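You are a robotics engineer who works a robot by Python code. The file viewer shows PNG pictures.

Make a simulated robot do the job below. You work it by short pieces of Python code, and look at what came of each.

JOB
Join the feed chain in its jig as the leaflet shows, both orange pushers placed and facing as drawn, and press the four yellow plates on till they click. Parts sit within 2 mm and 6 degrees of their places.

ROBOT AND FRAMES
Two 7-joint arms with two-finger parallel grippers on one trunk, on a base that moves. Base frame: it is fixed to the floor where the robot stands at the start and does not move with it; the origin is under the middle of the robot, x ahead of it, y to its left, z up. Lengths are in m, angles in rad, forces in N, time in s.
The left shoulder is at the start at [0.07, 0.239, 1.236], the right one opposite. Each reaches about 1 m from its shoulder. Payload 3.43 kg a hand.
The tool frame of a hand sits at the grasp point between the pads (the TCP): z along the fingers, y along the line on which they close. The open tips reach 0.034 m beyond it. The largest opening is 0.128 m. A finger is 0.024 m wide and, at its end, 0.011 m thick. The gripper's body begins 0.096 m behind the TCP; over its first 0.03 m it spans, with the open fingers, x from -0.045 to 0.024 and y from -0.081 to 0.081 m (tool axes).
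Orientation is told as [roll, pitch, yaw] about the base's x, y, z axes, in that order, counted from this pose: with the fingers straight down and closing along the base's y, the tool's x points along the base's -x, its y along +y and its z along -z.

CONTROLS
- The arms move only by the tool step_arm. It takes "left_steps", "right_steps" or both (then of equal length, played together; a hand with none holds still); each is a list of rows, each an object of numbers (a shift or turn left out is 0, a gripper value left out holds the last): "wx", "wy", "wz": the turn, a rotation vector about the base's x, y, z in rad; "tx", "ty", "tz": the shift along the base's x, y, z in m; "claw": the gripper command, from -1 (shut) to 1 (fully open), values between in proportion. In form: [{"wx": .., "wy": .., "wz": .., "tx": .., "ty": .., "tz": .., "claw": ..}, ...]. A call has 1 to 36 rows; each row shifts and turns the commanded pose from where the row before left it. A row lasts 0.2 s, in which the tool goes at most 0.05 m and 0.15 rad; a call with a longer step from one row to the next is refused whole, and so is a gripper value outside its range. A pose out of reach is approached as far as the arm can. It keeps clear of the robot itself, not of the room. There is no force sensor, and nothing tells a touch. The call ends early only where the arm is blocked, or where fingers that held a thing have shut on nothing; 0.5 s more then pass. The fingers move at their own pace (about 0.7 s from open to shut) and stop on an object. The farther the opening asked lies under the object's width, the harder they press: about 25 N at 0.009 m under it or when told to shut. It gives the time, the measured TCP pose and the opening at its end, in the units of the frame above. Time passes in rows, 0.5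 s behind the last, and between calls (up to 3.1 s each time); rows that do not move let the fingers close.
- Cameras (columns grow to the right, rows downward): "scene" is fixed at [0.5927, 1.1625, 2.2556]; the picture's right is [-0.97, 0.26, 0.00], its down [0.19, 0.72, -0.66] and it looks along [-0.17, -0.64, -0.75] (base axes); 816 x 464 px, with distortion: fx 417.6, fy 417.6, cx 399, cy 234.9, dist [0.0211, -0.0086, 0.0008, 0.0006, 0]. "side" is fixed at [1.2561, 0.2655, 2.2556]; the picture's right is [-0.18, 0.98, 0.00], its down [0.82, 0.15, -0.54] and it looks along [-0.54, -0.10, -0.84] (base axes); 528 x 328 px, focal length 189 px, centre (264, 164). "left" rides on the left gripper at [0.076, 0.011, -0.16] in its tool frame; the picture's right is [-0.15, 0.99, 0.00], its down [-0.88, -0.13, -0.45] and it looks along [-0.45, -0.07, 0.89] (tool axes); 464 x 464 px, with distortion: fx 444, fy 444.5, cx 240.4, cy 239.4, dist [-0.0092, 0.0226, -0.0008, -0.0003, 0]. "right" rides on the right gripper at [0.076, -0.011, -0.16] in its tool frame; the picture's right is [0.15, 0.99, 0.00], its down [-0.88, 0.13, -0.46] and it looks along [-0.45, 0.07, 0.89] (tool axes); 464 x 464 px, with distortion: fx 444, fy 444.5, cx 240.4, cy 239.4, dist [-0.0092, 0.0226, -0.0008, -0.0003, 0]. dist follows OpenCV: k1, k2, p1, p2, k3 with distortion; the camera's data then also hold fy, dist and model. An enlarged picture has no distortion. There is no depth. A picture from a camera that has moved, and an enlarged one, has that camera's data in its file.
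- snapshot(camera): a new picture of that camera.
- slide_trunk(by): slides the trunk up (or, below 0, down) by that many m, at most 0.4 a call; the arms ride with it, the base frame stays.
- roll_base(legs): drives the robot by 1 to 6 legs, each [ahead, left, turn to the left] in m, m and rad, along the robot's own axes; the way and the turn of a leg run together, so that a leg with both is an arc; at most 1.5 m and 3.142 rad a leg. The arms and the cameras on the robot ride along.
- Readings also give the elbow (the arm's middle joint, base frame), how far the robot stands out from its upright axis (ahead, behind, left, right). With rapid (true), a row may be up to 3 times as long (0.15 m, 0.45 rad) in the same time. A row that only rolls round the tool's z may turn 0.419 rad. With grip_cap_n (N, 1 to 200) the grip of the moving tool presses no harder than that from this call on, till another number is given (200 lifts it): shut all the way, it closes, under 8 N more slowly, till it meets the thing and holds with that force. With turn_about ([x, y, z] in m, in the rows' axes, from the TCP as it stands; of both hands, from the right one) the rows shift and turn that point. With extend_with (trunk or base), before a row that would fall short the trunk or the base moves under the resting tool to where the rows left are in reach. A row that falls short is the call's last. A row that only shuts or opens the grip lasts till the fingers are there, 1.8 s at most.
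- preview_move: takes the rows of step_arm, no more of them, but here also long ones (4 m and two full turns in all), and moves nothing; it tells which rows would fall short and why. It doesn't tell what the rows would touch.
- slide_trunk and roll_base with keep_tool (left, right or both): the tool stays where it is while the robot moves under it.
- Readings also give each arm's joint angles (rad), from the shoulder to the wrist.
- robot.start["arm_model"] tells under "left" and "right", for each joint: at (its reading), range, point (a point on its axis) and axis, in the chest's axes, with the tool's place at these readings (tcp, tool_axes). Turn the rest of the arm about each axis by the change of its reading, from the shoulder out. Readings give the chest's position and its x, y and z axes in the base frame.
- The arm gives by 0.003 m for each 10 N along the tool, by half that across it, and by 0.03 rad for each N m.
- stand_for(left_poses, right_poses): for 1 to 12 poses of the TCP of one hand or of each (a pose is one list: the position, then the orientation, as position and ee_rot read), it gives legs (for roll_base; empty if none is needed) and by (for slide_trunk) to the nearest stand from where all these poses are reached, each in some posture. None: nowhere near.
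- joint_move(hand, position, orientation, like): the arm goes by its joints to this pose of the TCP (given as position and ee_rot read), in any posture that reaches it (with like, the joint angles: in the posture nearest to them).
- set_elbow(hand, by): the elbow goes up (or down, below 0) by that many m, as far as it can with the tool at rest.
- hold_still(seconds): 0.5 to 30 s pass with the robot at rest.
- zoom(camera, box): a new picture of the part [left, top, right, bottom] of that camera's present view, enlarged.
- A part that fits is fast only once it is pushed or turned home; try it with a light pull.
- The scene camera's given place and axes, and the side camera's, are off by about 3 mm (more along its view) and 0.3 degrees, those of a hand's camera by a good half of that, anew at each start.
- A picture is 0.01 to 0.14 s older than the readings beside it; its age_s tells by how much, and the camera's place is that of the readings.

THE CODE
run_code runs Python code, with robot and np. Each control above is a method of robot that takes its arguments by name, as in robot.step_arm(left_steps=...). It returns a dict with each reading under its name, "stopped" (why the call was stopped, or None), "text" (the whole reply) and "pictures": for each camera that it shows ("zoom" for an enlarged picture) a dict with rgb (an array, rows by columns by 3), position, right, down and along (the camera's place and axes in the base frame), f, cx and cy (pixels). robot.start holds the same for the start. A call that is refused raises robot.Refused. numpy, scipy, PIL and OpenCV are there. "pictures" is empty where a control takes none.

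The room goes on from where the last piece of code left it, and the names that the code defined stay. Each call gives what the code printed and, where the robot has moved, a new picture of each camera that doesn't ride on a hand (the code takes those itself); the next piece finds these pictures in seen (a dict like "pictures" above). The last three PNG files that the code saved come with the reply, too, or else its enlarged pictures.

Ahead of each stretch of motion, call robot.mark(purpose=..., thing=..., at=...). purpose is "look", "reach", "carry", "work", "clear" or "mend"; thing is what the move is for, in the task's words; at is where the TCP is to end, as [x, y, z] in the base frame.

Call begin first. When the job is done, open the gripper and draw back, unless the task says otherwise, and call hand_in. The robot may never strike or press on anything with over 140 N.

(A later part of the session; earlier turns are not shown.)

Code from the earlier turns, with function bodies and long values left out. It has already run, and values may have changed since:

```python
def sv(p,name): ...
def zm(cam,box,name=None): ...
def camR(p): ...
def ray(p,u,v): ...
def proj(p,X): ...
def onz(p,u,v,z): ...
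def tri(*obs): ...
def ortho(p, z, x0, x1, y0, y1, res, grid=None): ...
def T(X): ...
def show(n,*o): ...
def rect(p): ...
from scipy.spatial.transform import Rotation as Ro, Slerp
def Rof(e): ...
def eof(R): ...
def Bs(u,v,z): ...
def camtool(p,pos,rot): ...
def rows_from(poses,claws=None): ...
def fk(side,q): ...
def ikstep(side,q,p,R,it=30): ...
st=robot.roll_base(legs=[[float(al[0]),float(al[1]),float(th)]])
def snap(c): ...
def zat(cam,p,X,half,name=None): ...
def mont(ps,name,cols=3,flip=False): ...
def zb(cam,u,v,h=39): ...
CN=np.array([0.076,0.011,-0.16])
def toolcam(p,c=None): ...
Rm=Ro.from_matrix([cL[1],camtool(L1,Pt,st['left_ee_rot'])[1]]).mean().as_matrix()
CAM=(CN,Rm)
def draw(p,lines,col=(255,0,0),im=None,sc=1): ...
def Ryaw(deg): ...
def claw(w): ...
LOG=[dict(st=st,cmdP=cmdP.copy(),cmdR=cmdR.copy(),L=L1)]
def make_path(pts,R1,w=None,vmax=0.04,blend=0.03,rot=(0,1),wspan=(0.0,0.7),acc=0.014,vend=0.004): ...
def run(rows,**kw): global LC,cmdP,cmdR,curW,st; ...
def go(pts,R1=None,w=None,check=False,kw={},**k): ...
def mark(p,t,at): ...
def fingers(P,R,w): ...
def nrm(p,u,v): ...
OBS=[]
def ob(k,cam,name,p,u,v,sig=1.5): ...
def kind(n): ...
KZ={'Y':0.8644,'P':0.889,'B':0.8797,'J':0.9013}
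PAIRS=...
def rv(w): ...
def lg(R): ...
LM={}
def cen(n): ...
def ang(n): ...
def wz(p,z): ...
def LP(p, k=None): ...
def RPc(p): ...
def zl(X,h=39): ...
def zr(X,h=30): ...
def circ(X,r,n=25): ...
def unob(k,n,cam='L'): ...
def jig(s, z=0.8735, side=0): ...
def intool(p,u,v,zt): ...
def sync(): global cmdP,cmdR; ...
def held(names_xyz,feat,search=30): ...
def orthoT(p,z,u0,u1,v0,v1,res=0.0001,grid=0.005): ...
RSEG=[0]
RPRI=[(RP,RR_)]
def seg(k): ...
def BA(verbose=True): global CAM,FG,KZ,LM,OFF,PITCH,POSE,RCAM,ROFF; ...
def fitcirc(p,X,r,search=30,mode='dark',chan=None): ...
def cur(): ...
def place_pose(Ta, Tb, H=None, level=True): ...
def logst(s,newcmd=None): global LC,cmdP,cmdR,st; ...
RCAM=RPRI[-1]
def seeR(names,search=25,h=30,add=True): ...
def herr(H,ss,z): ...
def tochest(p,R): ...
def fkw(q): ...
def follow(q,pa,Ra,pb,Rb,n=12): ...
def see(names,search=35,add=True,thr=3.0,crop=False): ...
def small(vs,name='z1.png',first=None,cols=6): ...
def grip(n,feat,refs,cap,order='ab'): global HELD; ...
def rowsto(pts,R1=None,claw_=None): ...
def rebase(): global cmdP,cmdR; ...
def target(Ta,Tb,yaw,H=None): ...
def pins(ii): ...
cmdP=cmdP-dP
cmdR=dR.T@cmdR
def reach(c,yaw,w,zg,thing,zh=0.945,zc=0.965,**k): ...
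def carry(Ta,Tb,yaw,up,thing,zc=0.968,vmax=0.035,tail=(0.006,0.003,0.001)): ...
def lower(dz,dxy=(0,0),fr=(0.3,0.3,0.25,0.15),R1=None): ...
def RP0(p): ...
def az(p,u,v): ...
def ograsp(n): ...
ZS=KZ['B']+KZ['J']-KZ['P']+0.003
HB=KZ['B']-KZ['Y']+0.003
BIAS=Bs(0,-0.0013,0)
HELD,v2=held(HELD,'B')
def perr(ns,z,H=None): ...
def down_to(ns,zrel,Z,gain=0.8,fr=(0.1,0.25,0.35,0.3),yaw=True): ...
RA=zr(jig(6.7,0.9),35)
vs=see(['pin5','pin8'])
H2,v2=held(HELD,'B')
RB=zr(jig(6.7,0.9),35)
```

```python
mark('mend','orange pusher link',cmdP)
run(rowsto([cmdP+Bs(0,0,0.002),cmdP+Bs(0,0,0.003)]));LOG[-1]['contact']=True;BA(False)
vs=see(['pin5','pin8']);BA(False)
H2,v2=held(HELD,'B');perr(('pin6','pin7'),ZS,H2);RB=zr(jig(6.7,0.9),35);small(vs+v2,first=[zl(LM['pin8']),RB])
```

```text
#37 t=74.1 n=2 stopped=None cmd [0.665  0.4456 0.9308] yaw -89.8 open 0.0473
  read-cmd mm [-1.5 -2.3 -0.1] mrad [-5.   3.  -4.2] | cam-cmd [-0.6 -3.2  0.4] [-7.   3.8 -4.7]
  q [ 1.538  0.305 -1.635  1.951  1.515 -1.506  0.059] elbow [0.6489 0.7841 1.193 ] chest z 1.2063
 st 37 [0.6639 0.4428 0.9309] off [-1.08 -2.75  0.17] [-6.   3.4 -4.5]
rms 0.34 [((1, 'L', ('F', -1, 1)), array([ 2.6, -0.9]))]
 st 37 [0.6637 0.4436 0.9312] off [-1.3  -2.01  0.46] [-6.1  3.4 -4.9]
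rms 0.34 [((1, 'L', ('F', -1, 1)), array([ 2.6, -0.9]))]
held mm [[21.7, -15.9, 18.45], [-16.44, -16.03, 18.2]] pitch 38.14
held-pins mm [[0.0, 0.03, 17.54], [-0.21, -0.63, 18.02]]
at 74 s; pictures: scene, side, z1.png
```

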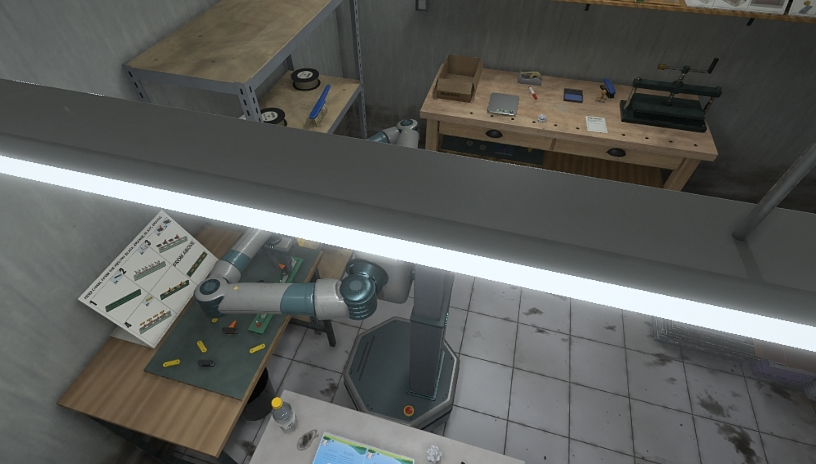

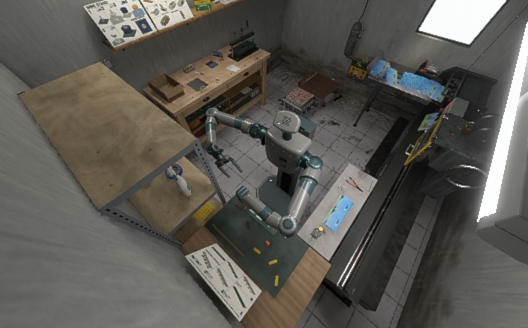

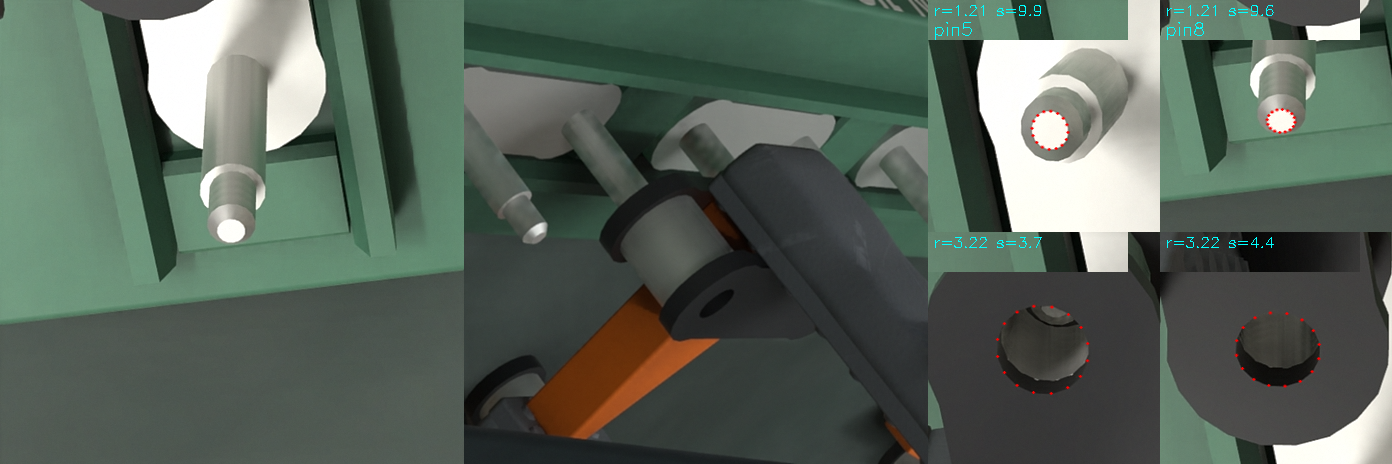

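```python
d=Bs(0.00015,0.0006,0)
run(rowsto([cmdP+d+[0,0,0.0006],cmdP+d+[0,0,0.0003],cmdP+d-[0,0,0.001],cmdP+d-[0,0,0.003]]));LOG[-1]['contact']=True;BA(False)
vs=see(['pin5','pin8']);BA(False)
H2,v2=held(HELD,'B');perr(('pin6','pin7'),ZS,H2);RB=zr(jig(6.7,0.9),35);small(vs+v2,first=[zat('left',toolcam(LC),HELD[0],20),RB])
```

```text
#38 t=75.3 n=4 stopped=None cmd [0.6651 0.4462 0.9278] yaw -89.8 open 0.0473
  read-cmd mm [-1.2 -2.4  0.3] mrad [-1.  -0.  -3.2] | cam-cmd [-0.5 -1.5 -0.3] [-0.2  1.4 -5.1]
  q [ 1.534  0.304 -1.642  1.951  1.506 -1.506  0.061] elbow [0.6488 0.7808 1.1904] chest z 1.2065
 st 38 [0.6643 0.4442 0.9278] off [-0.87 -1.95 -0.01] [-0.6  0.7 -4.2]
rms 0.34 [((1, 'L', ('F', -1, 1)), array([ 2.6, -0.9]))]
 st 38 [0.6639 0.4438 0.9272] off [-1.18 -2.38 -0.61] [-0.3  0.7 -2.8]
rms 0.37 [((1, 'L', ('F', -1, 1)), array([ 2.6, -0.9]))]
held mm [[21.7, -15.9, 18.45], [-16.44, -16.03, 18.2]] pitch 38.14
held-pins mm [[0.25, 0.31, 13.55], [0.14, -0.32, 13.81]]
at 75 s; pictures: scene, side, z1.png
```

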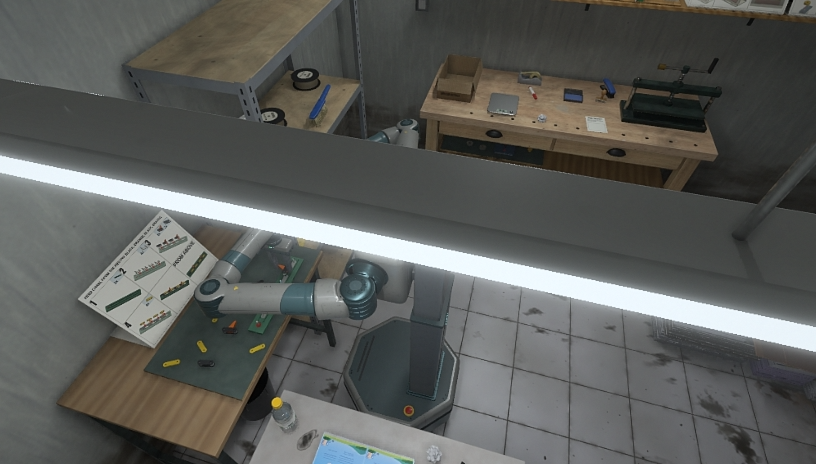

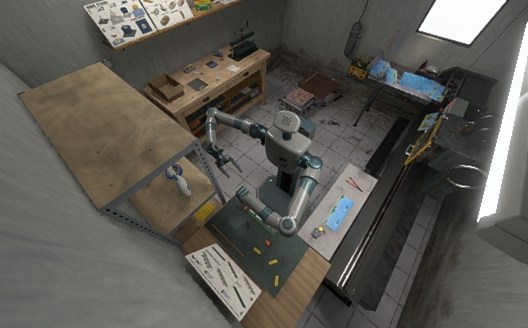

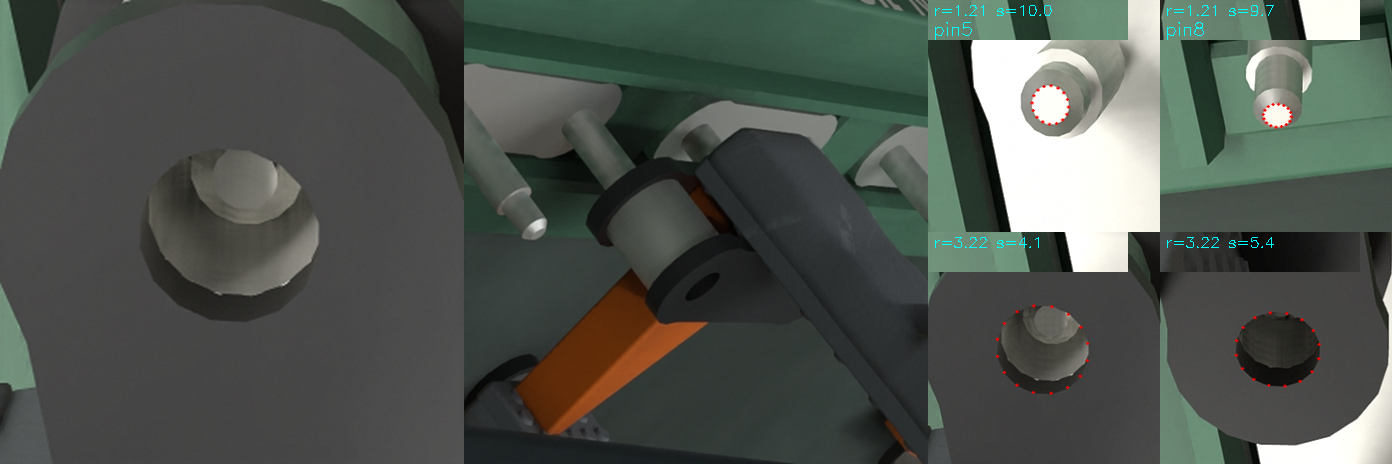

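```python
import inspect
unob(38,'pin5');unob(38,'pin8')
LINKS=[];VER=[0]
def renew(ii):
    VER[0]+=1;sfx='_%d'%VER[0];ns=['pin%d'%i for i in ii]
    OBS[:]=[(o[0],o[1],o[2]+sfx if o[2] in ns else o[2],o[3],o[4]) for o in OBS]
    LINKS[:]=[(a+sfx if a in ns else a,b) for a,b in LINKS]
    for n in ns: LM[n+sfx]=LM[n].copy();LINKS.append((n,n+sfx))
    for i in ii:
        if i%2: PAIRS.append(('pin%d'%i+sfx,'pin%d'%(i+1)+sfx))
def BA(verbose=True):
    global CAM,RCAM,LM,POSE,KZ,PITCH,OFF,FG
    ks=list(range(len(LOG)));names=sorted({o[2] for o in OBS if isinstance(o[2],str)}|{n for l in LINKS for n in l})
    kk=list(KZ);nr=len(RSEG);NK=10;NR=NK+len(kk);N0=NR+6*nr;N1=N0+6*len(ks)
    x=np.r_[CAM[0]-CN,lg(CAM[1]@Rm.T),FG,PITCH,[KZ[k] for k in kk],np.zeros(6*nr),np.zeros(6*len(ks)),np.concatenate([LM[n] for n in names])]
    ni={n:i for i,n in enumerate(names)}
    meas=[]
    for l in LOG:
        Rc=camR(l['L'])@Rm.T
        meas.append([np.r_[l['st']['left_position']-l['cmdP'],lg(Rof(l['st']['left_ee_rot'])@l['cmdR'].T)],np.r_[l['L']['position']-Rc@CN-l['cmdP'],lg(Rc@l['cmdR'].T)]])
    meas=np.array(meas);cP=np.array([l['cmdP'] for l in LOG]);cRr=np.array([l['cmdR'] for l in LOG])
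    x[N0:N1]=meas.mean(1).ravel()
    ct=np.array([bool(l.get('contact')) for l in LOG]);wcmd=np.where(ct[1:]|ct[:-1],0.1,1)[:,None]
    sg=np.r_[[0.0008]*3,[0.0013]*3];sc=np.r_[[0.0012]*3,[0.004]*3]
    oK=np.array([o[0] for o in OBS]);oL=np.array([o[1]=='L' for o in OBS]);oF=np.array([not isinstance(o[2],str) for o in OBS])
    oN=np.array([ni.get(o[2],0) for o in OBS]);oXY=np.array([o[3] for o in OBS]);oS=np.array([o[4]*(2 if o[1]=='R' else 1) for o in OBS])[:,None]
    oG=np.array([seg(o[0]) for o in OBS]);oFx=np.array([o[2][1] if f else 0 for o,f in zip(OBS,oF)]);oFy=np.array([o[2][2] if f else 0 for o,f in zip(OBS,oF)])
    oW=np.array([LOG[k]['st']['left_opening'] for k in oK])
    kn=np.array([(ni[n],kk.index(kind(n))) for n in names if kind(n)]);pr=np.array([(ni[a],ni[b]) for a,b in PAIRS if a in ni and b in ni])
    lk=np.array([(ni[a],ni[b]) for a,b in LINKS])
    rp0=np.array([r[0] for r in RPRI]);rR0=np.array([r[1] for r in RPRI])
    def un(x):
        S=x[N0:N1].reshape(-1,6);Q=x[NR:N0].reshape(-1,6)
        return S,x[N1:].reshape(-1,3),cP+S[:,:3],Ro.from_rotvec(S[:,3:]).as_matrix()@cRr,Q,rp0+Q[:,:3],Ro.from_rotvec(Q[:,3:]).as_matrix()@rR0
    def f(x):
        S,X,P,R,Q,rp,rR=un(x);c=CN+x[0:3];Rc=rv(x[3:6])@Rm
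        Fp=np.stack([oFx*x[6],oFy*(oW/2+x[7]),oW*0+x[8]],1)
        W=np.where(oF[:,None],P[oK]+np.einsum('nij,nj->ni',R[oK],Fp),X[oN])
        q=np.where(oL[:,None],(np.einsum('ni,nij->nj',W-P[oK],R[oK])-c)@Rc,np.einsum('ni,nij->nj',W-rp[oG],rR[oG]))
        return np.concatenate([((q[:,:2]/q[:,2:]-oXY)/oS).ravel(),x[0:3]/0.002,x[3:6]/0.003,(x[6:10]-[0.012,0.001,0.034,0.038])/[0.0005,0.001,0.0005,0.00005],(Q/np.r_[[0.002]*3,[0.0035]*3]).ravel(),
          ((S[:,None]-meas)/sg).ravel(),(np.diff(S,axis=0)/sc*wcmd).ravel(),(X[kn[:,0],2]-x[NK+kn[:,1]])/0.00012,(np.linalg.norm(X[pr[:,0]]-X[pr[:,1]],axis=1)-x[9])/0.00005,((X[lk[:,0],:2]-X[lk[:,1],:2])/0.0004).ravel()])
    no=2*len(OBS)
    for it in range(5):
        r=f(x)
        if it<2:
            J=np.zeros((len(r),len(x)))
            for i in range(len(x)):
                x2=x.copy();x2[i]+=1e-6;J[:,i]=(f(x2)-r)/1e-6
        w=np.ones(len(r))
        if it>1: w[:no]=np.sqrt(np.minimum(1,2/np.maximum(np.abs(r[:no]),1e-9)))
        Jw=J*w[:,None];H=Jw.T@Jw+np.eye(len(x))*100
        x=x-np.linalg.solve(H,Jw.T@(r*w))
    S,X,P,R,Q,rp,rR=un(x);CAM=(CN+x[0:3],rv(x[3:6])@Rm);RCAM=(rp[-1],rR[-1])
    LM.update({n:X[ni[n]] for n in names});POSE={k:(P[k],R[k]) for k in ks};KZ={k:x[NK+i] for i,k in enumerate(kk)};PITCH=x[9];OFF=S[-1].copy();OFF[3:]*=0.5;FG=x[6:9]
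    if verbose: print('mount',(x[:6]*1e3).round(2),'finger,pitch',(x[6:10]*1e3).round(2),{k:round(float(v),4) for k,v in KZ.items()})
    k=ks[-1];d=f(x)[:no].reshape(-1,2)
    if k in oK or verbose: print(' st',k,T(P[k]),'off',(T(S[k,:3])*1e3).round(2),(T(S[k,3:])*1e3).round(1),'rms',np.sqrt((d**2).mean()).round(2),[(o[:3],e.round(1)) for o,e in zip(OBS,d) if np.abs(e).max()>2 and o[0]>2])
renew([5,6,7,8])
mark('carry','orange pusher link',cmdP-[0,0,0.0135])
lower(0.0135,(0,0),(0.25,0.3,0.3,0.15));LOG[-1]['contact']=True
vs=see(['pin5','pin6','pin7','pin8']);BA()
H2,v2=held(HELD,'B');e=perr(('pin6','pin7'),ZS,H2)
if e[:,2].max()<0.002:
    mark('clear','orange pusher link',cmdP)
    run([dict(claw=claw(0.058))]);BA(False)
small(vs+v2,first=[LC,zr(jig(6.7,0.89),35)])
```

```text
#39 t=76.4 n=4 stopped=None cmd [0.6651 0.4462 0.9143] yaw -89.8 open 0.0473
  read-cmd mm [-0.8 -0.2  2.4] mrad [-1.  -0.  -2.2] | cam-cmd [ 0.2 -1.8  0.3] [-1.1  1.  -4. ]
  q [ 1.515  0.304 -1.655  1.948  1.484 -1.494  0.059] elbow [0.6485 0.7846 1.1809] chest z 1.2065
mount [ 1.   -0.39  0.23  1.92 -2.41  0.35] finger,pitch [11.75  0.87 33.95 38.  ] {'Y': 0.8645, 'P': 0.8895, 'B': 0.8801, 'J': 0.9015}
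 st 39 [0.6641 0.4443 0.9153] off [-1.04 -1.91  1.03] [-0.9  0.5 -2.9] rms 0.31 []
held mm [[21.25, -15.73, 18.45], [-16.94, -16.39, 18.2]] pitch 38.20
held-pins mm [[0.18, -0.02, 1.68], [-0.14, -0.28, 1.96]]
#40 t=77.0 n=1 stopped=None cmd [0.6651 0.4462 0.9143] yaw -89.8 open 0.058
  read-cmd mm [-0.4  0.4 -0.7] mrad [-1.   2.  -2.2] | cam-cmd [-0.5 -0.  -0.2] [-1.   3.6 -2.9]
  q [ 1.513  0.305 -1.655  1.946  1.484 -1.494  0.058] elbow [0.6473 0.7854 1.1786] chest z 1.2065
at 77 s; pictures: scene, side, z1.png
```

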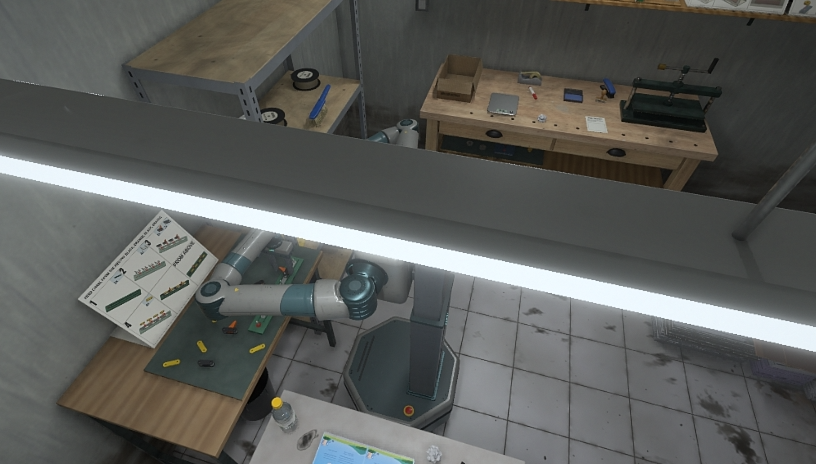

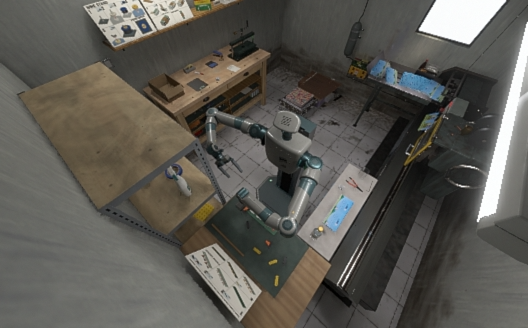

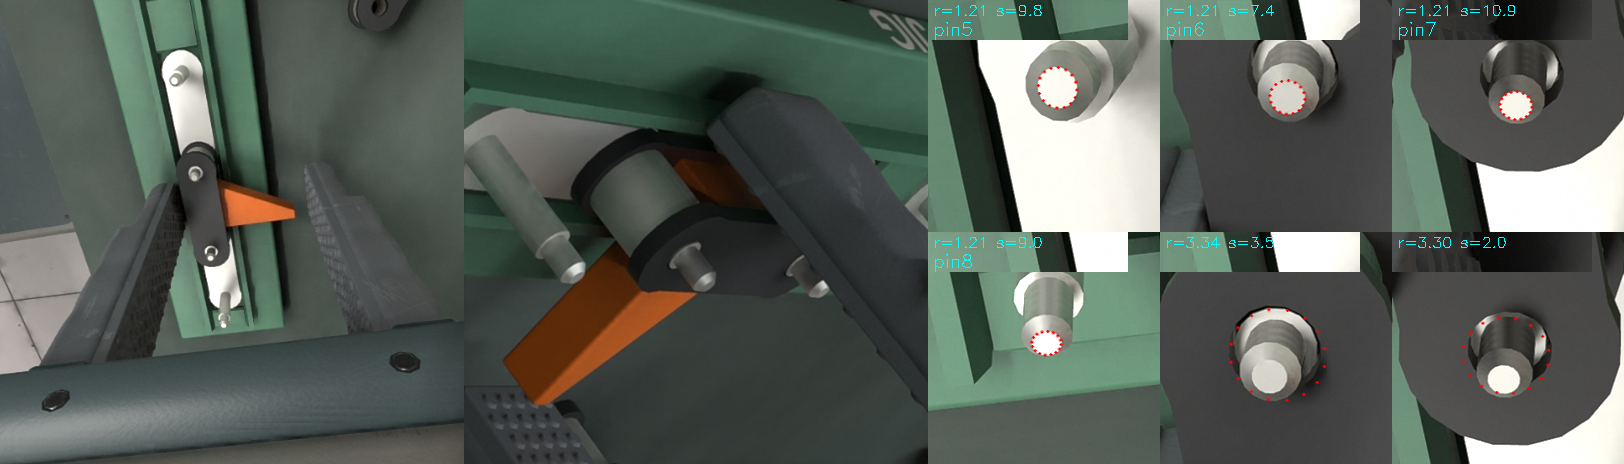

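```python
renew([5,6,7,8]);vs=see(['pin5','pin6','pin7','pin8','B2a']);BA(False);pins(range(1,9))
print(T(LM['B2a']),T(LM['B2b']),ang('B2'))
reach(cen('B2')-BIAS,ang('B2')-180,0.034,0.899,'black link',zh=0.93,zc=0.955)
vs=see(['B2a','B2b','pin1','pin2','pin3','pin4','pin5','Y2b']);BA(False);small(vs,first=[LC,zr(jig(6,0.89),45)])
```

```text
st 40 [0.6652 0.446  0.914 ] off [ 0.03 -0.21 -0.31] [-1.1  2.8 -2.6] rms 0.31 []
{1: [0.5, -0.38, -0.0], 2: [0.33, -0.39, 0.03], 3: [-0.55, 0.09, 0.0], 4: [-0.31, 0.09, -0.02], 5: [0.19, 0.18, 0.0], 6: [0.17, 0.18, 0.0], 7: [0.07, 0.24, -0.0], 8: [-0.2, 0.24, -0.01]}
[0.7286 0.5165 0.8801] [0.752  0.5465 0.8801] 52.095068947591564
#41 t=79.2 n=9 stopped=None cmd [0.7403 0.5328 0.93  ] yaw -127.9 open 0.0356
  read-cmd mm [-0.5 -0.3  1.6] mrad [3.2 2.5 3.7] | cam-cmd [-0.1  0.1 -0.2] [4.7 3.7 3.7]
  q [ 1.546  0.471 -1.641  1.82   1.529 -1.501 -0.894] elbow [0.6236 0.8498 1.1972] chest z 1.2067
 st 41 [0.7394 0.5321 0.9307] off [-0.89 -0.7   0.67] [3.7 3.2 3.6] rms 0.3 []
at 79 s; pictures: scene, side, z1.png
```

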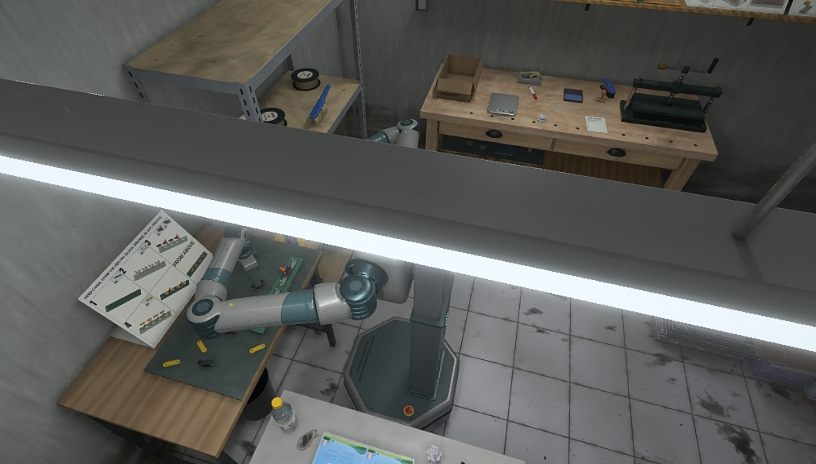

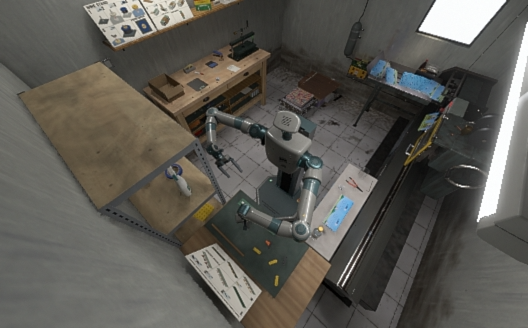

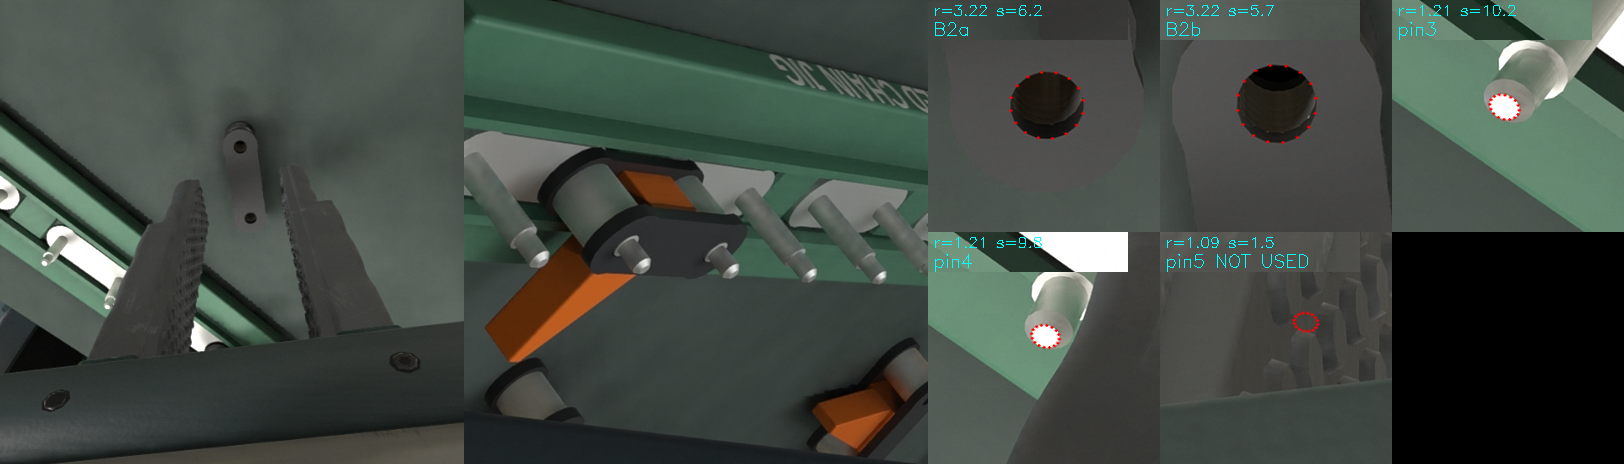

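```python
BIAS=Bs(-0.0006,-0.0008,0.0003)
c=cen('B2')-BIAS
go([wz(c,0.915),wz(c,0.8985)],Ryaw(ang('B2')-180),vmax=0.013,rot=(0,0.5),blend=0.006);BA(False)
vs=see(['B2a','B2b','pin3','pin4']);BA(False)
vs=grip('B2','B',['pin3','pin4'],20,'ba');small(vs,'z2.png')
assert 0.013<st['left_opening']<0.018 and abs(np.linalg.norm(HELD[0]-HELD[1])-0.038)<0.0003
carry(wz(LM['pin4'],ZS),wz(LM['pin5'],ZS),-90,KZ['J']+HB+0.003-ZS,'black link',zc=0.962,vmax=0.03,tail=(0.004,0.002,0.001))
vs=see(['pin2','pin3','pin6','pin7','pin8']);BA(False)
HELD,v2=held(HELD,'B')
perr(('pin4','pin5'),ZS);small(vs+v2,first=[LC,zr(jig(4.7,0.9),32)])
```

```text
#42 t=80.4 n=4 stopped=None cmd [0.7411 0.5323 0.8985] yaw -128.0 open 0.0356
  read-cmd mm [-0.8 -1.1  1.7] mrad [-3.9  3.1 -3.4] | cam-cmd [ 0.4 -0.8  1.6] [-4.4  3.8 -3.9]
  q [ 1.497  0.469 -1.658  1.808  1.48  -1.464 -0.909] elbow [0.6275 0.8513 1.1751] chest z 1.2067
 st 42 [0.7407 0.5318 0.8997] off [-0.35 -0.5   1.15] [-3.8  3.3 -3.4] rms 0.3 []
#43 t=81.6 n=1 stopped=None cmd [0.7411 0.5323 0.8985] yaw -128.0 open 0.0151
  read-cmd mm [-2.1 -0.9  0.1] mrad [ 1.7 -2.6 -4.4] | cam-cmd [-1.6 -1.3  0.9] [ 2.7 -1.2 -4.8]
  q [ 1.499  0.468 -1.66   1.815  1.473 -1.468 -0.901] elbow [0.6251 0.8508 1.1779] chest z 1.2067
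 st 43 [0.7393 0.5315 0.8994] off [-1.75 -0.78  0.87] [ 2.  -1.6 -4.6] rms 0.3 []
held mm [[18.86, -0.09, 19.47], [-19.04, 0.07, 19.4]] pitch 37.91
#44 t=84.3 n=12 stopped=None cmd [0.6482 0.5235 0.9421] yaw -89.5 open 0.0151
  read-cmd mm [-1.2  0.3  0.7] mrad [-0.   3.   1.1] | cam-cmd [-0.5 -2.  -0.3] [0.1 2.6 0.2]
  q [ 1.546  0.496 -1.621  2.114  1.52  -1.527  0.038] elbow [0.6199 0.8612 1.1983] chest z 1.2076
 st 44 [0.6472 0.5228 0.9426] off [-1.04 -0.63  0.52] [0.1 2.6 0.3] rms 0.3 []
held mm [[18.86, -0.06, 19.47], [-19.07, 0.06, 19.4]] pitch 37.92
held-pins mm [[-0.45, 0.16, 27.93], [-0.55, 0.09, 27.99]]
at 84 s; pictures: scene, side, z2.png, z1.png
```

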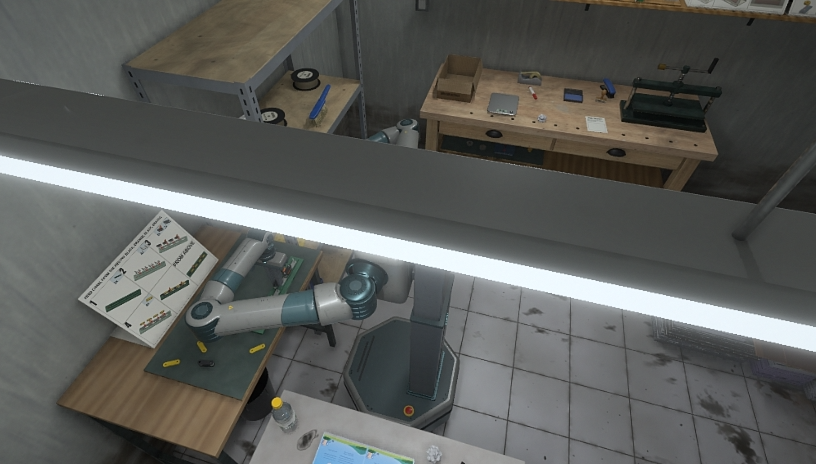

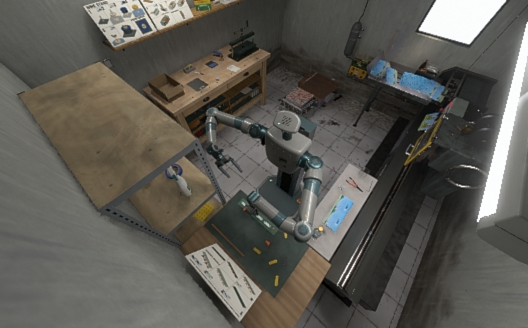

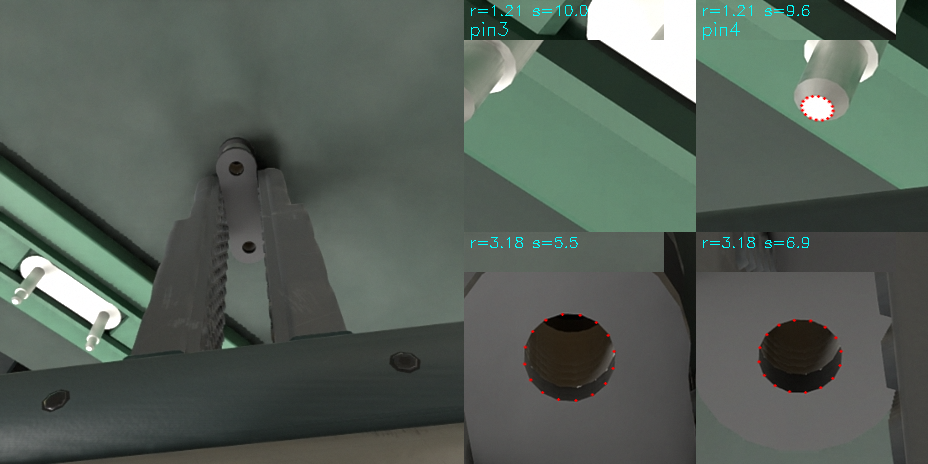

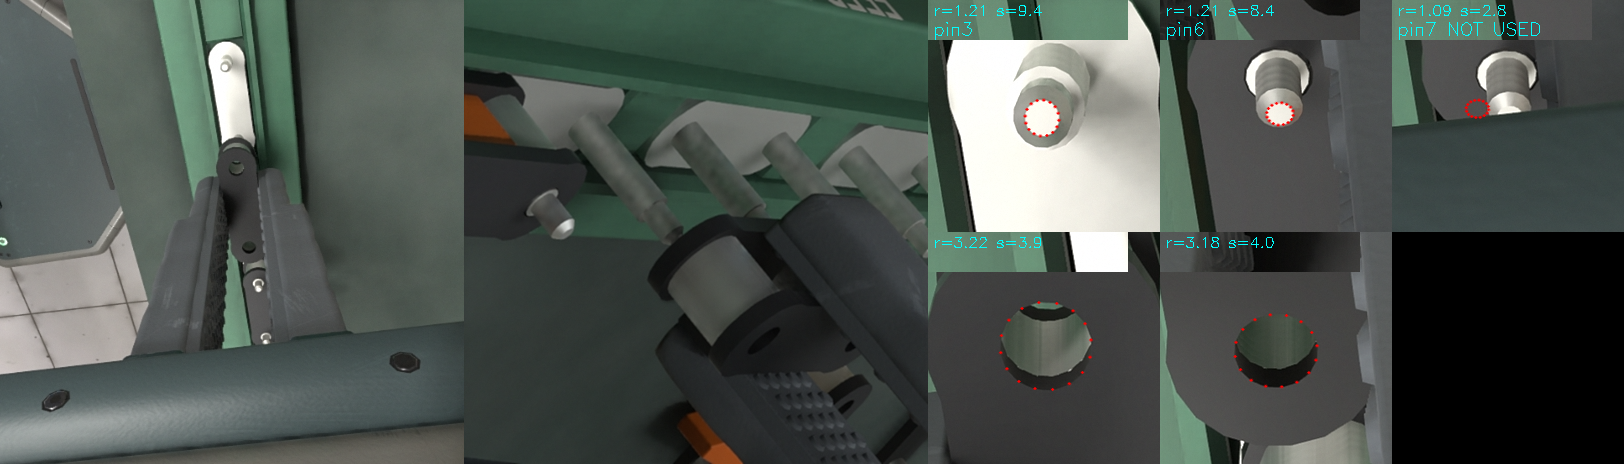

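```python
def thread(ns,refs):
    down_to(ns,0.0195,ZS,gain=0.8,fr=(0.15,0.35,0.35,0.15))
    vs=see(refs);BA(False)
    down_to(ns,0.0158,ZS,gain=0.9,fr=(0.0,0.15,0.35,0.5));LOG[-1]['contact']=True
    k=len(LOG)-1
    vs=see(refs);BA(False);H2,v2=held(HELD,'B');e=perr(ns,ZS,H2)
    return e,vs+v2
e,vs=thread(('pin4','pin5'),['pin3','pin6'])
small(vs,first=[LC,zr(jig(4.7,0.9),32)])
```

```text
held-pins mm [[-0.45, 0.16, 27.93], [-0.55, 0.09, 27.99]]
#45 t=85.4 n=4 stopped=None cmd [0.6486 0.5234 0.9336] yaw -89.4 open 0.0151
  read-cmd mm [-0.7 -1.5 -0.1] mrad [-0.   3.  -1.1] | cam-cmd [ 0.5 -1.3  0.8] [ 0.4  4.  -1.4]
  q [ 1.532  0.492 -1.63   2.108  1.503 -1.52   0.037] elbow [0.623  0.8609 1.1913] chest z 1.2076
 st 45 [0.6478 0.5218 0.9341] off [-0.85 -1.61  0.52] [ 0.1  3.5 -1.3] rms 0.3 []
held-pins mm [[0.07, -0.92, 19.47], [-0.05, -0.99, 19.53]]
#46 t=86.4 n=4 stopped=None cmd [0.6486 0.5242 0.9299] yaw -89.2 open 0.0151
  read-cmd mm [-1.7 -0.3  3.7] mrad [-2.   3.  -6.1] | cam-cmd [-0.8 -0.4  3.2] [-2.6  4.  -5.2]
  q [ 1.531  0.497 -1.63   2.108  1.501 -1.518  0.031] elbow [0.622  0.8617 1.1885] chest z 1.2077
 st 46 [0.6479 0.5235 0.9333] off [-0.7  -0.7   3.44] [-2.3  3.4 -5.8] rms 0.3 []
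held mm [[18.84, -0.06, 19.47], [-19.07, 0.06, 19.4]] pitch 37.90
held-pins mm [[0.26, 0.76, 18.64], [0.08, 0.71, 18.79]]
at 86 s; pictures: scene, side, z1.png
```

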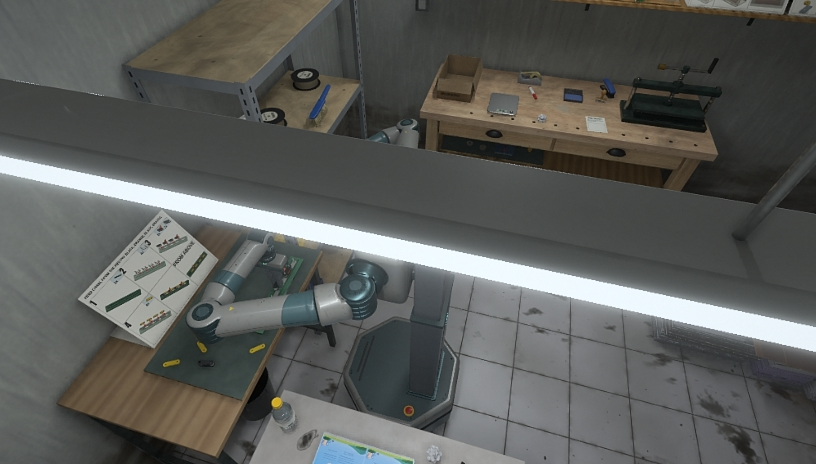

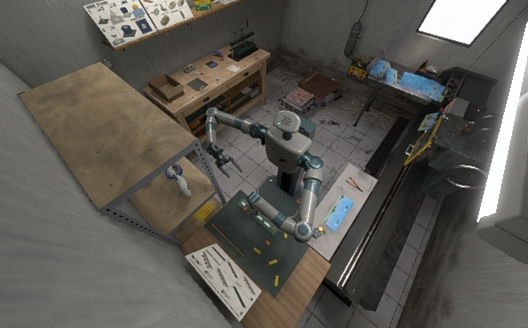

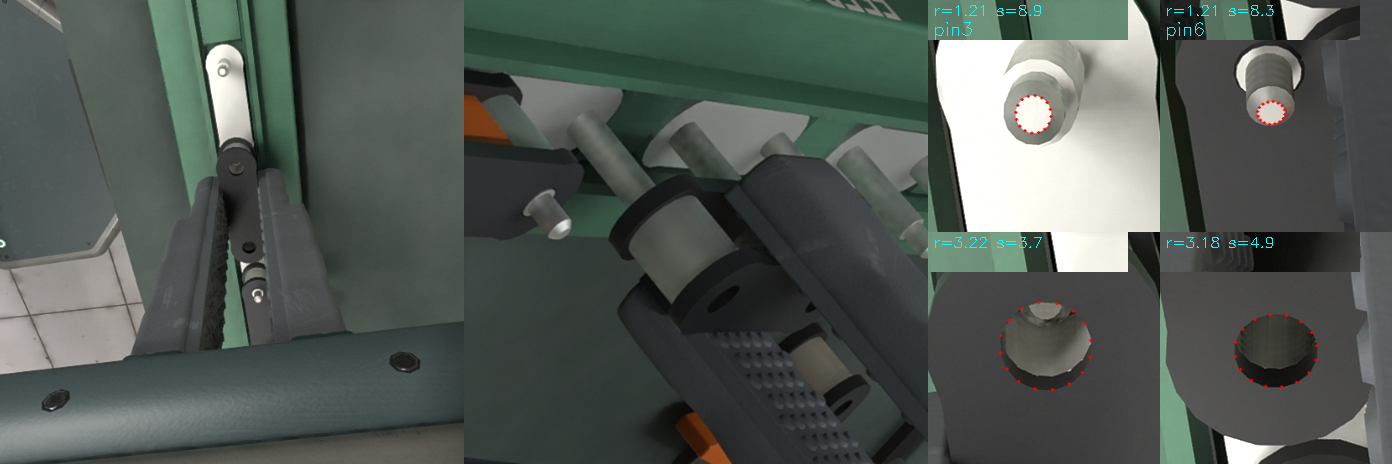

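```python
run(rowsto([cmdP+Bs(-0.0001,-0.0001,0.0024),cmdP+Bs(-0.00015,-0.0003,0.0026),cmdP+Bs(-0.00015,-0.0004,0.002),cmdP+Bs(-0.00015,-0.0004,0.0005)]));LOG[-1]['contact']=True;BA(False)
vs=see(['pin3','pin6']);BA(False);H2,v2=held(HELD,'B');e=perr(('pin4','pin5'),ZS,H2)
small(vs+v2,first=[LC,zr(jig(4.7,0.9),32)])
```

```text
#47 t=87.3 n=4 stopped=None cmd [0.6485 0.5238 0.9304] yaw -89.2 open 0.0151
  read-cmd mm [-1.7 -0.1  3.2] mrad [-2.   1.  -4.1] | cam-cmd [-0.7 -1.3  2.4] [-1.7  1.2 -6.6]
  q [ 1.555  0.497 -1.644  2.112  1.517 -1.504  0.035] elbow [0.6233 0.8618 1.1952] chest z 1.2015
 st 47 [0.6478 0.5233 0.9332] off [-0.64 -0.51  2.85] [-1.9  1.  -5.2] rms 0.3 []
held mm [[18.84, -0.06, 19.47], [-19.04, 0.05, 19.4]] pitch 37.88
held-pins mm [[0.23, 0.57, 18.56], [0.08, 0.53, 18.7]]
at 87 s; pictures: scene, side, z1.png
```

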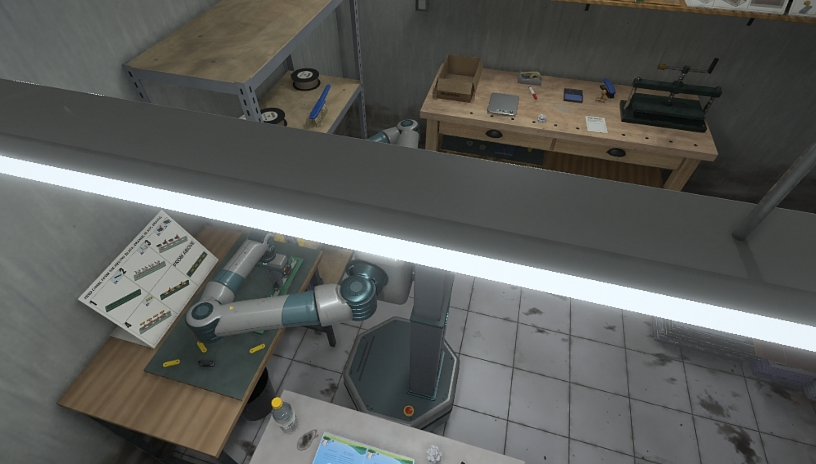

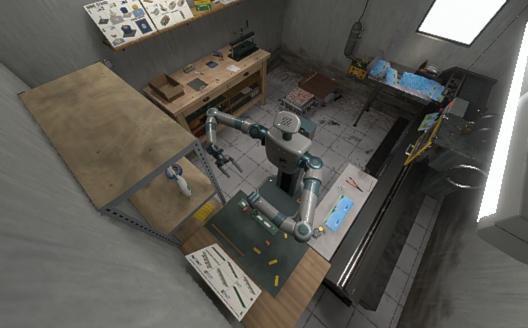

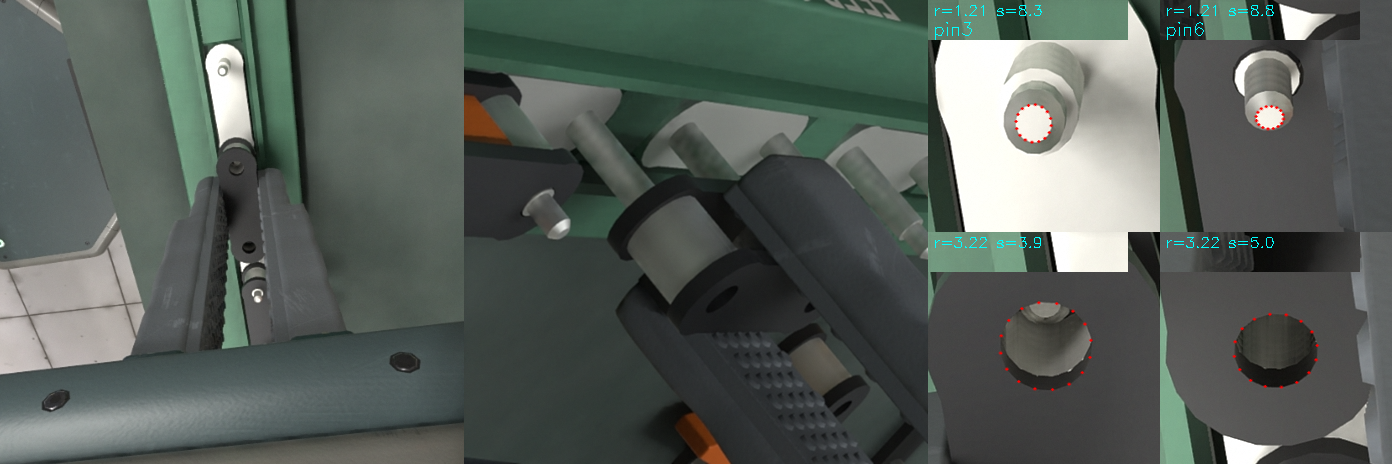

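```python
mark('mend','black link',cmdP)
run(rowsto([cmdP+Bs(0,-0.0001,0.0028),cmdP+Bs(-0.0001,-0.0003,0.003)]));LOG[-1]['contact']=True;BA(False)
vs=see(['pin3','pin6']);BA(False);H2,v2=held(HELD,'B');e=perr(('pin4','pin5'),ZS,H2)
if np.linalg.norm(e.mean(0)[:2])<0.0003:
    lower(0.003,(0,0),(0.4,0.6));LOG[-1]['contact']=True
    vs=see(['pin3','pin6']);BA(False);H2,v2=held(HELD,'B');e=perr(('pin4','pin5'),ZS,H2)
small(vs+v2,first=[LC,zr(jig(4.7,0.9),32)])
```

```text
#48 t=88.0 n=2 stopped=None cmd [0.6484 0.5235 0.9334] yaw -89.2 open 0.0151
  read-cmd mm [-0.5 -1.9 -1.8] mrad [ 2.   3.  -4.1] | cam-cmd [-0.7 -0.9 -1.4] [ 0.7  4.7 -6. ]
  q [ 1.555  0.492 -1.646  2.11   1.517 -1.508  0.038] elbow [0.6258 0.8586 1.1919] chest z 1.2013
 st 48 [0.6478 0.5222 0.9318] off [-0.6  -1.32 -1.63] [ 1.4  3.9 -5. ] rms 0.3 []
held mm [[18.84, -0.06, 19.47], [-19.07, 0.06, 19.4]] pitch 37.90
held-pins mm [[0.11, -0.48, 17.14], [-0.01, -0.54, 17.15]]
at 88 s; pictures: scene, side, z1.png
```

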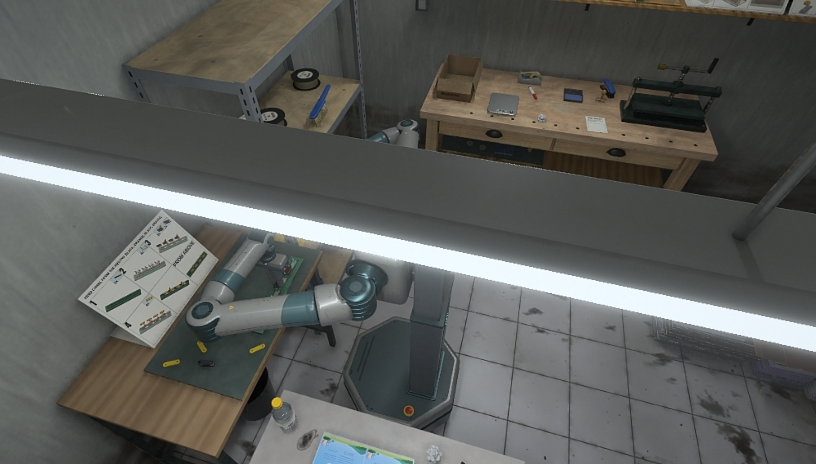

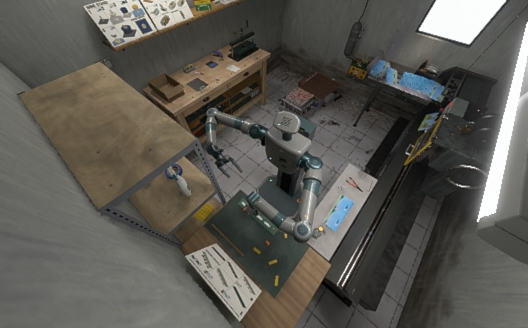

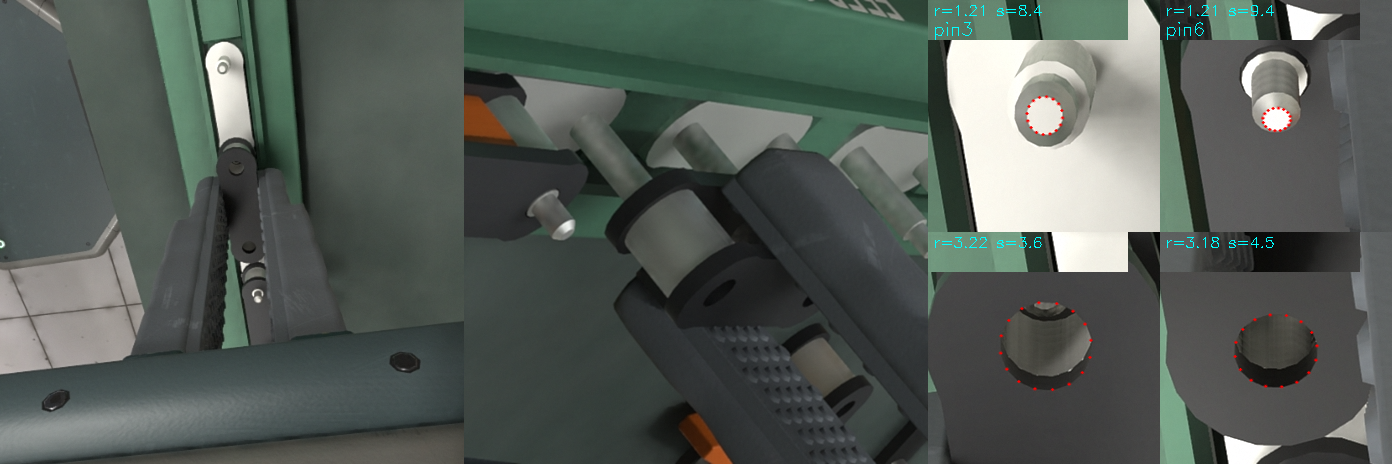

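```python
def home(ns,allp,thing,w):
    k=len(LOG)-1
    for n in allp: pass
    e=perr(ns,ZS);renew(allp)
    dz=e[:,2].mean()-0.0006
    mark('carry',thing,cmdP-[0,0,dz])
    lower(dz,(0,0),(0.25,0.3,0.3,0.15));LOG[-1]['contact']=True
    P,R=cur();e=perr(ns,ZS)
    if e[:,2].max()<0.0028:
        mark('clear',thing,cmdP)
        run([dict(claw=claw(w))]);BA(False)
    vs=see(['red']+['pin%d'%i for i in range(1,9)],thr=4);BA(False);pins(range(1,9))
    return vs
vs=home(('pin4','pin5'),[3,4,5,6,7,8],'black link',0.032)
small(vs,first=[LC,zr(jig(4.7,0.89),32)])
```

```text
held-pins mm [[0.12, -0.46, 17.14], [-0.01, -0.54, 17.15]]
#49 t=89.2 n=4 stopped=None cmd [0.6484 0.5235 0.9168] yaw -89.2 open 0.0151
  read-cmd mm [-0.7  0.7  0.7] mrad [-2.   3.  -4.1] | cam-cmd [-0.5 -0.5  0.1] [ 0.1  2.8 -6.2]
  q [ 1.529  0.496 -1.66   2.108  1.484 -1.494  0.035] elbow [0.6237 0.8639 1.1813] chest z 1.2015
held-pins mm [[0.13, 0.92, 2.54], [-0.01, 0.84, 2.64]]
#50 t=89.7 n=1 stopped=None cmd [0.6484 0.5235 0.9168] yaw -89.2 open 0.0325
  read-cmd mm [-1.   0.7  0.9] mrad [-0.1  5.  -4.1] | cam-cmd [-0.7 -0.5  0.2] [ 0.8  3.9 -6.1]
  q [ 1.529  0.496 -1.66   2.108  1.485 -1.494  0.037] elbow [0.6237 0.8639 1.1813] chest z 1.2015
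 st 50 [0.6474 0.5232 0.9173] off [-0.97 -0.29  0.47] [ 0.4  4.5 -5.1] rms 0.29 []
{1: [0.49, -0.38, -0.01], 2: [0.32, -0.38, 0.03], 3: [-0.43, 0.22, -0.0], 4: [-0.35, 0.22, 0.0], 5: [0.02, 0.2, 0.0], 6: [0.27, 0.2, 0.0], 7: [0.07, 0.27, -0.0], 8: [-0.19, 0.27, -0.0]}
at 90 s; pictures: scene, side, z1.png
```

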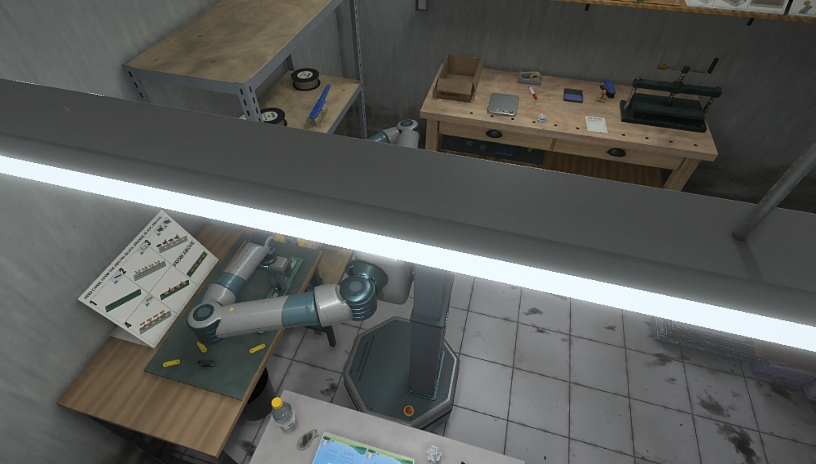

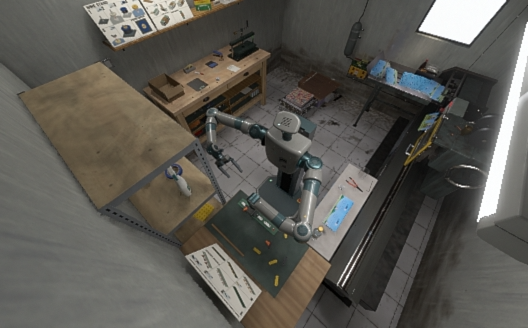

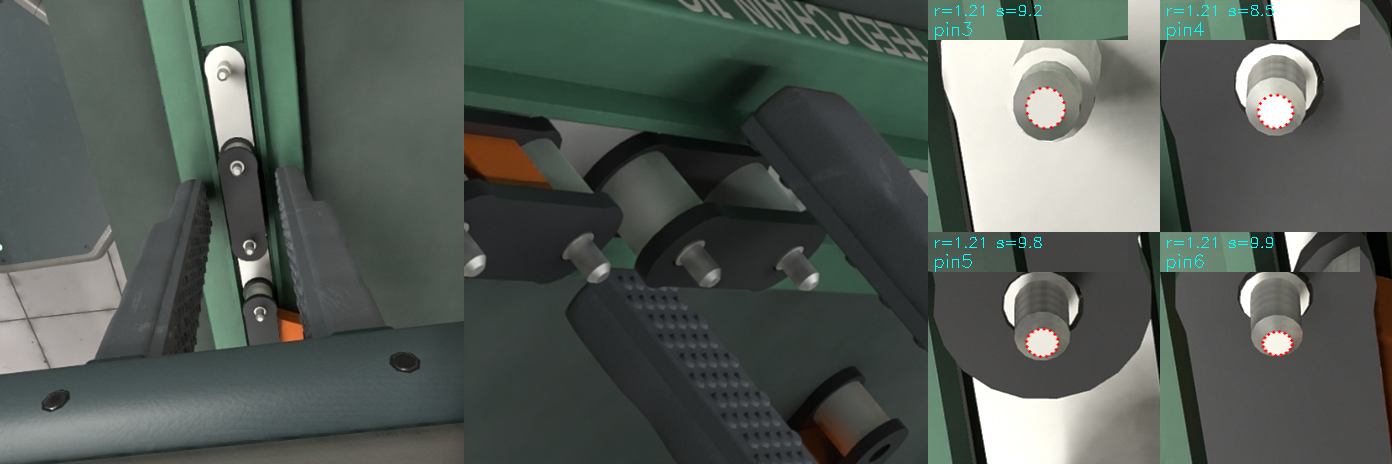

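```python
g,yw=ograsp('O2')
reach(g-BIAS,yw,0.061,0.898,'orange pusher link',zh=0.93,zc=0.955)
vs=see(['O2a','O2b','red','pin1','pin2','Y2a','Y2b','Y3a','Y3b']);BA(False);small(vs)
```

```text
#51 t=93.1 n=15 stopped=None cmd [0.7407 0.7254 0.93  ] yaw 191.5 open 0.0611
  read-cmd mm [-0.5  0.8 -0.3] mrad [ 0.8  1.2 -1.5] | cam-cmd [-0.   0.1 -0.8] [ 2.2  0.6 -2.4]
  q [ 1.56   0.869 -1.649  1.887  1.536 -1.491 -1.943] elbow [0.5269 0.9919 1.1956] chest z 1.2008
 st 51 [0.7401 0.7258 0.9296] off [-0.61  0.41 -0.43] [ 1.4  1.1 -2.1] rms 0.29 []
at 93 s; pictures: scene, side, z1.png
```

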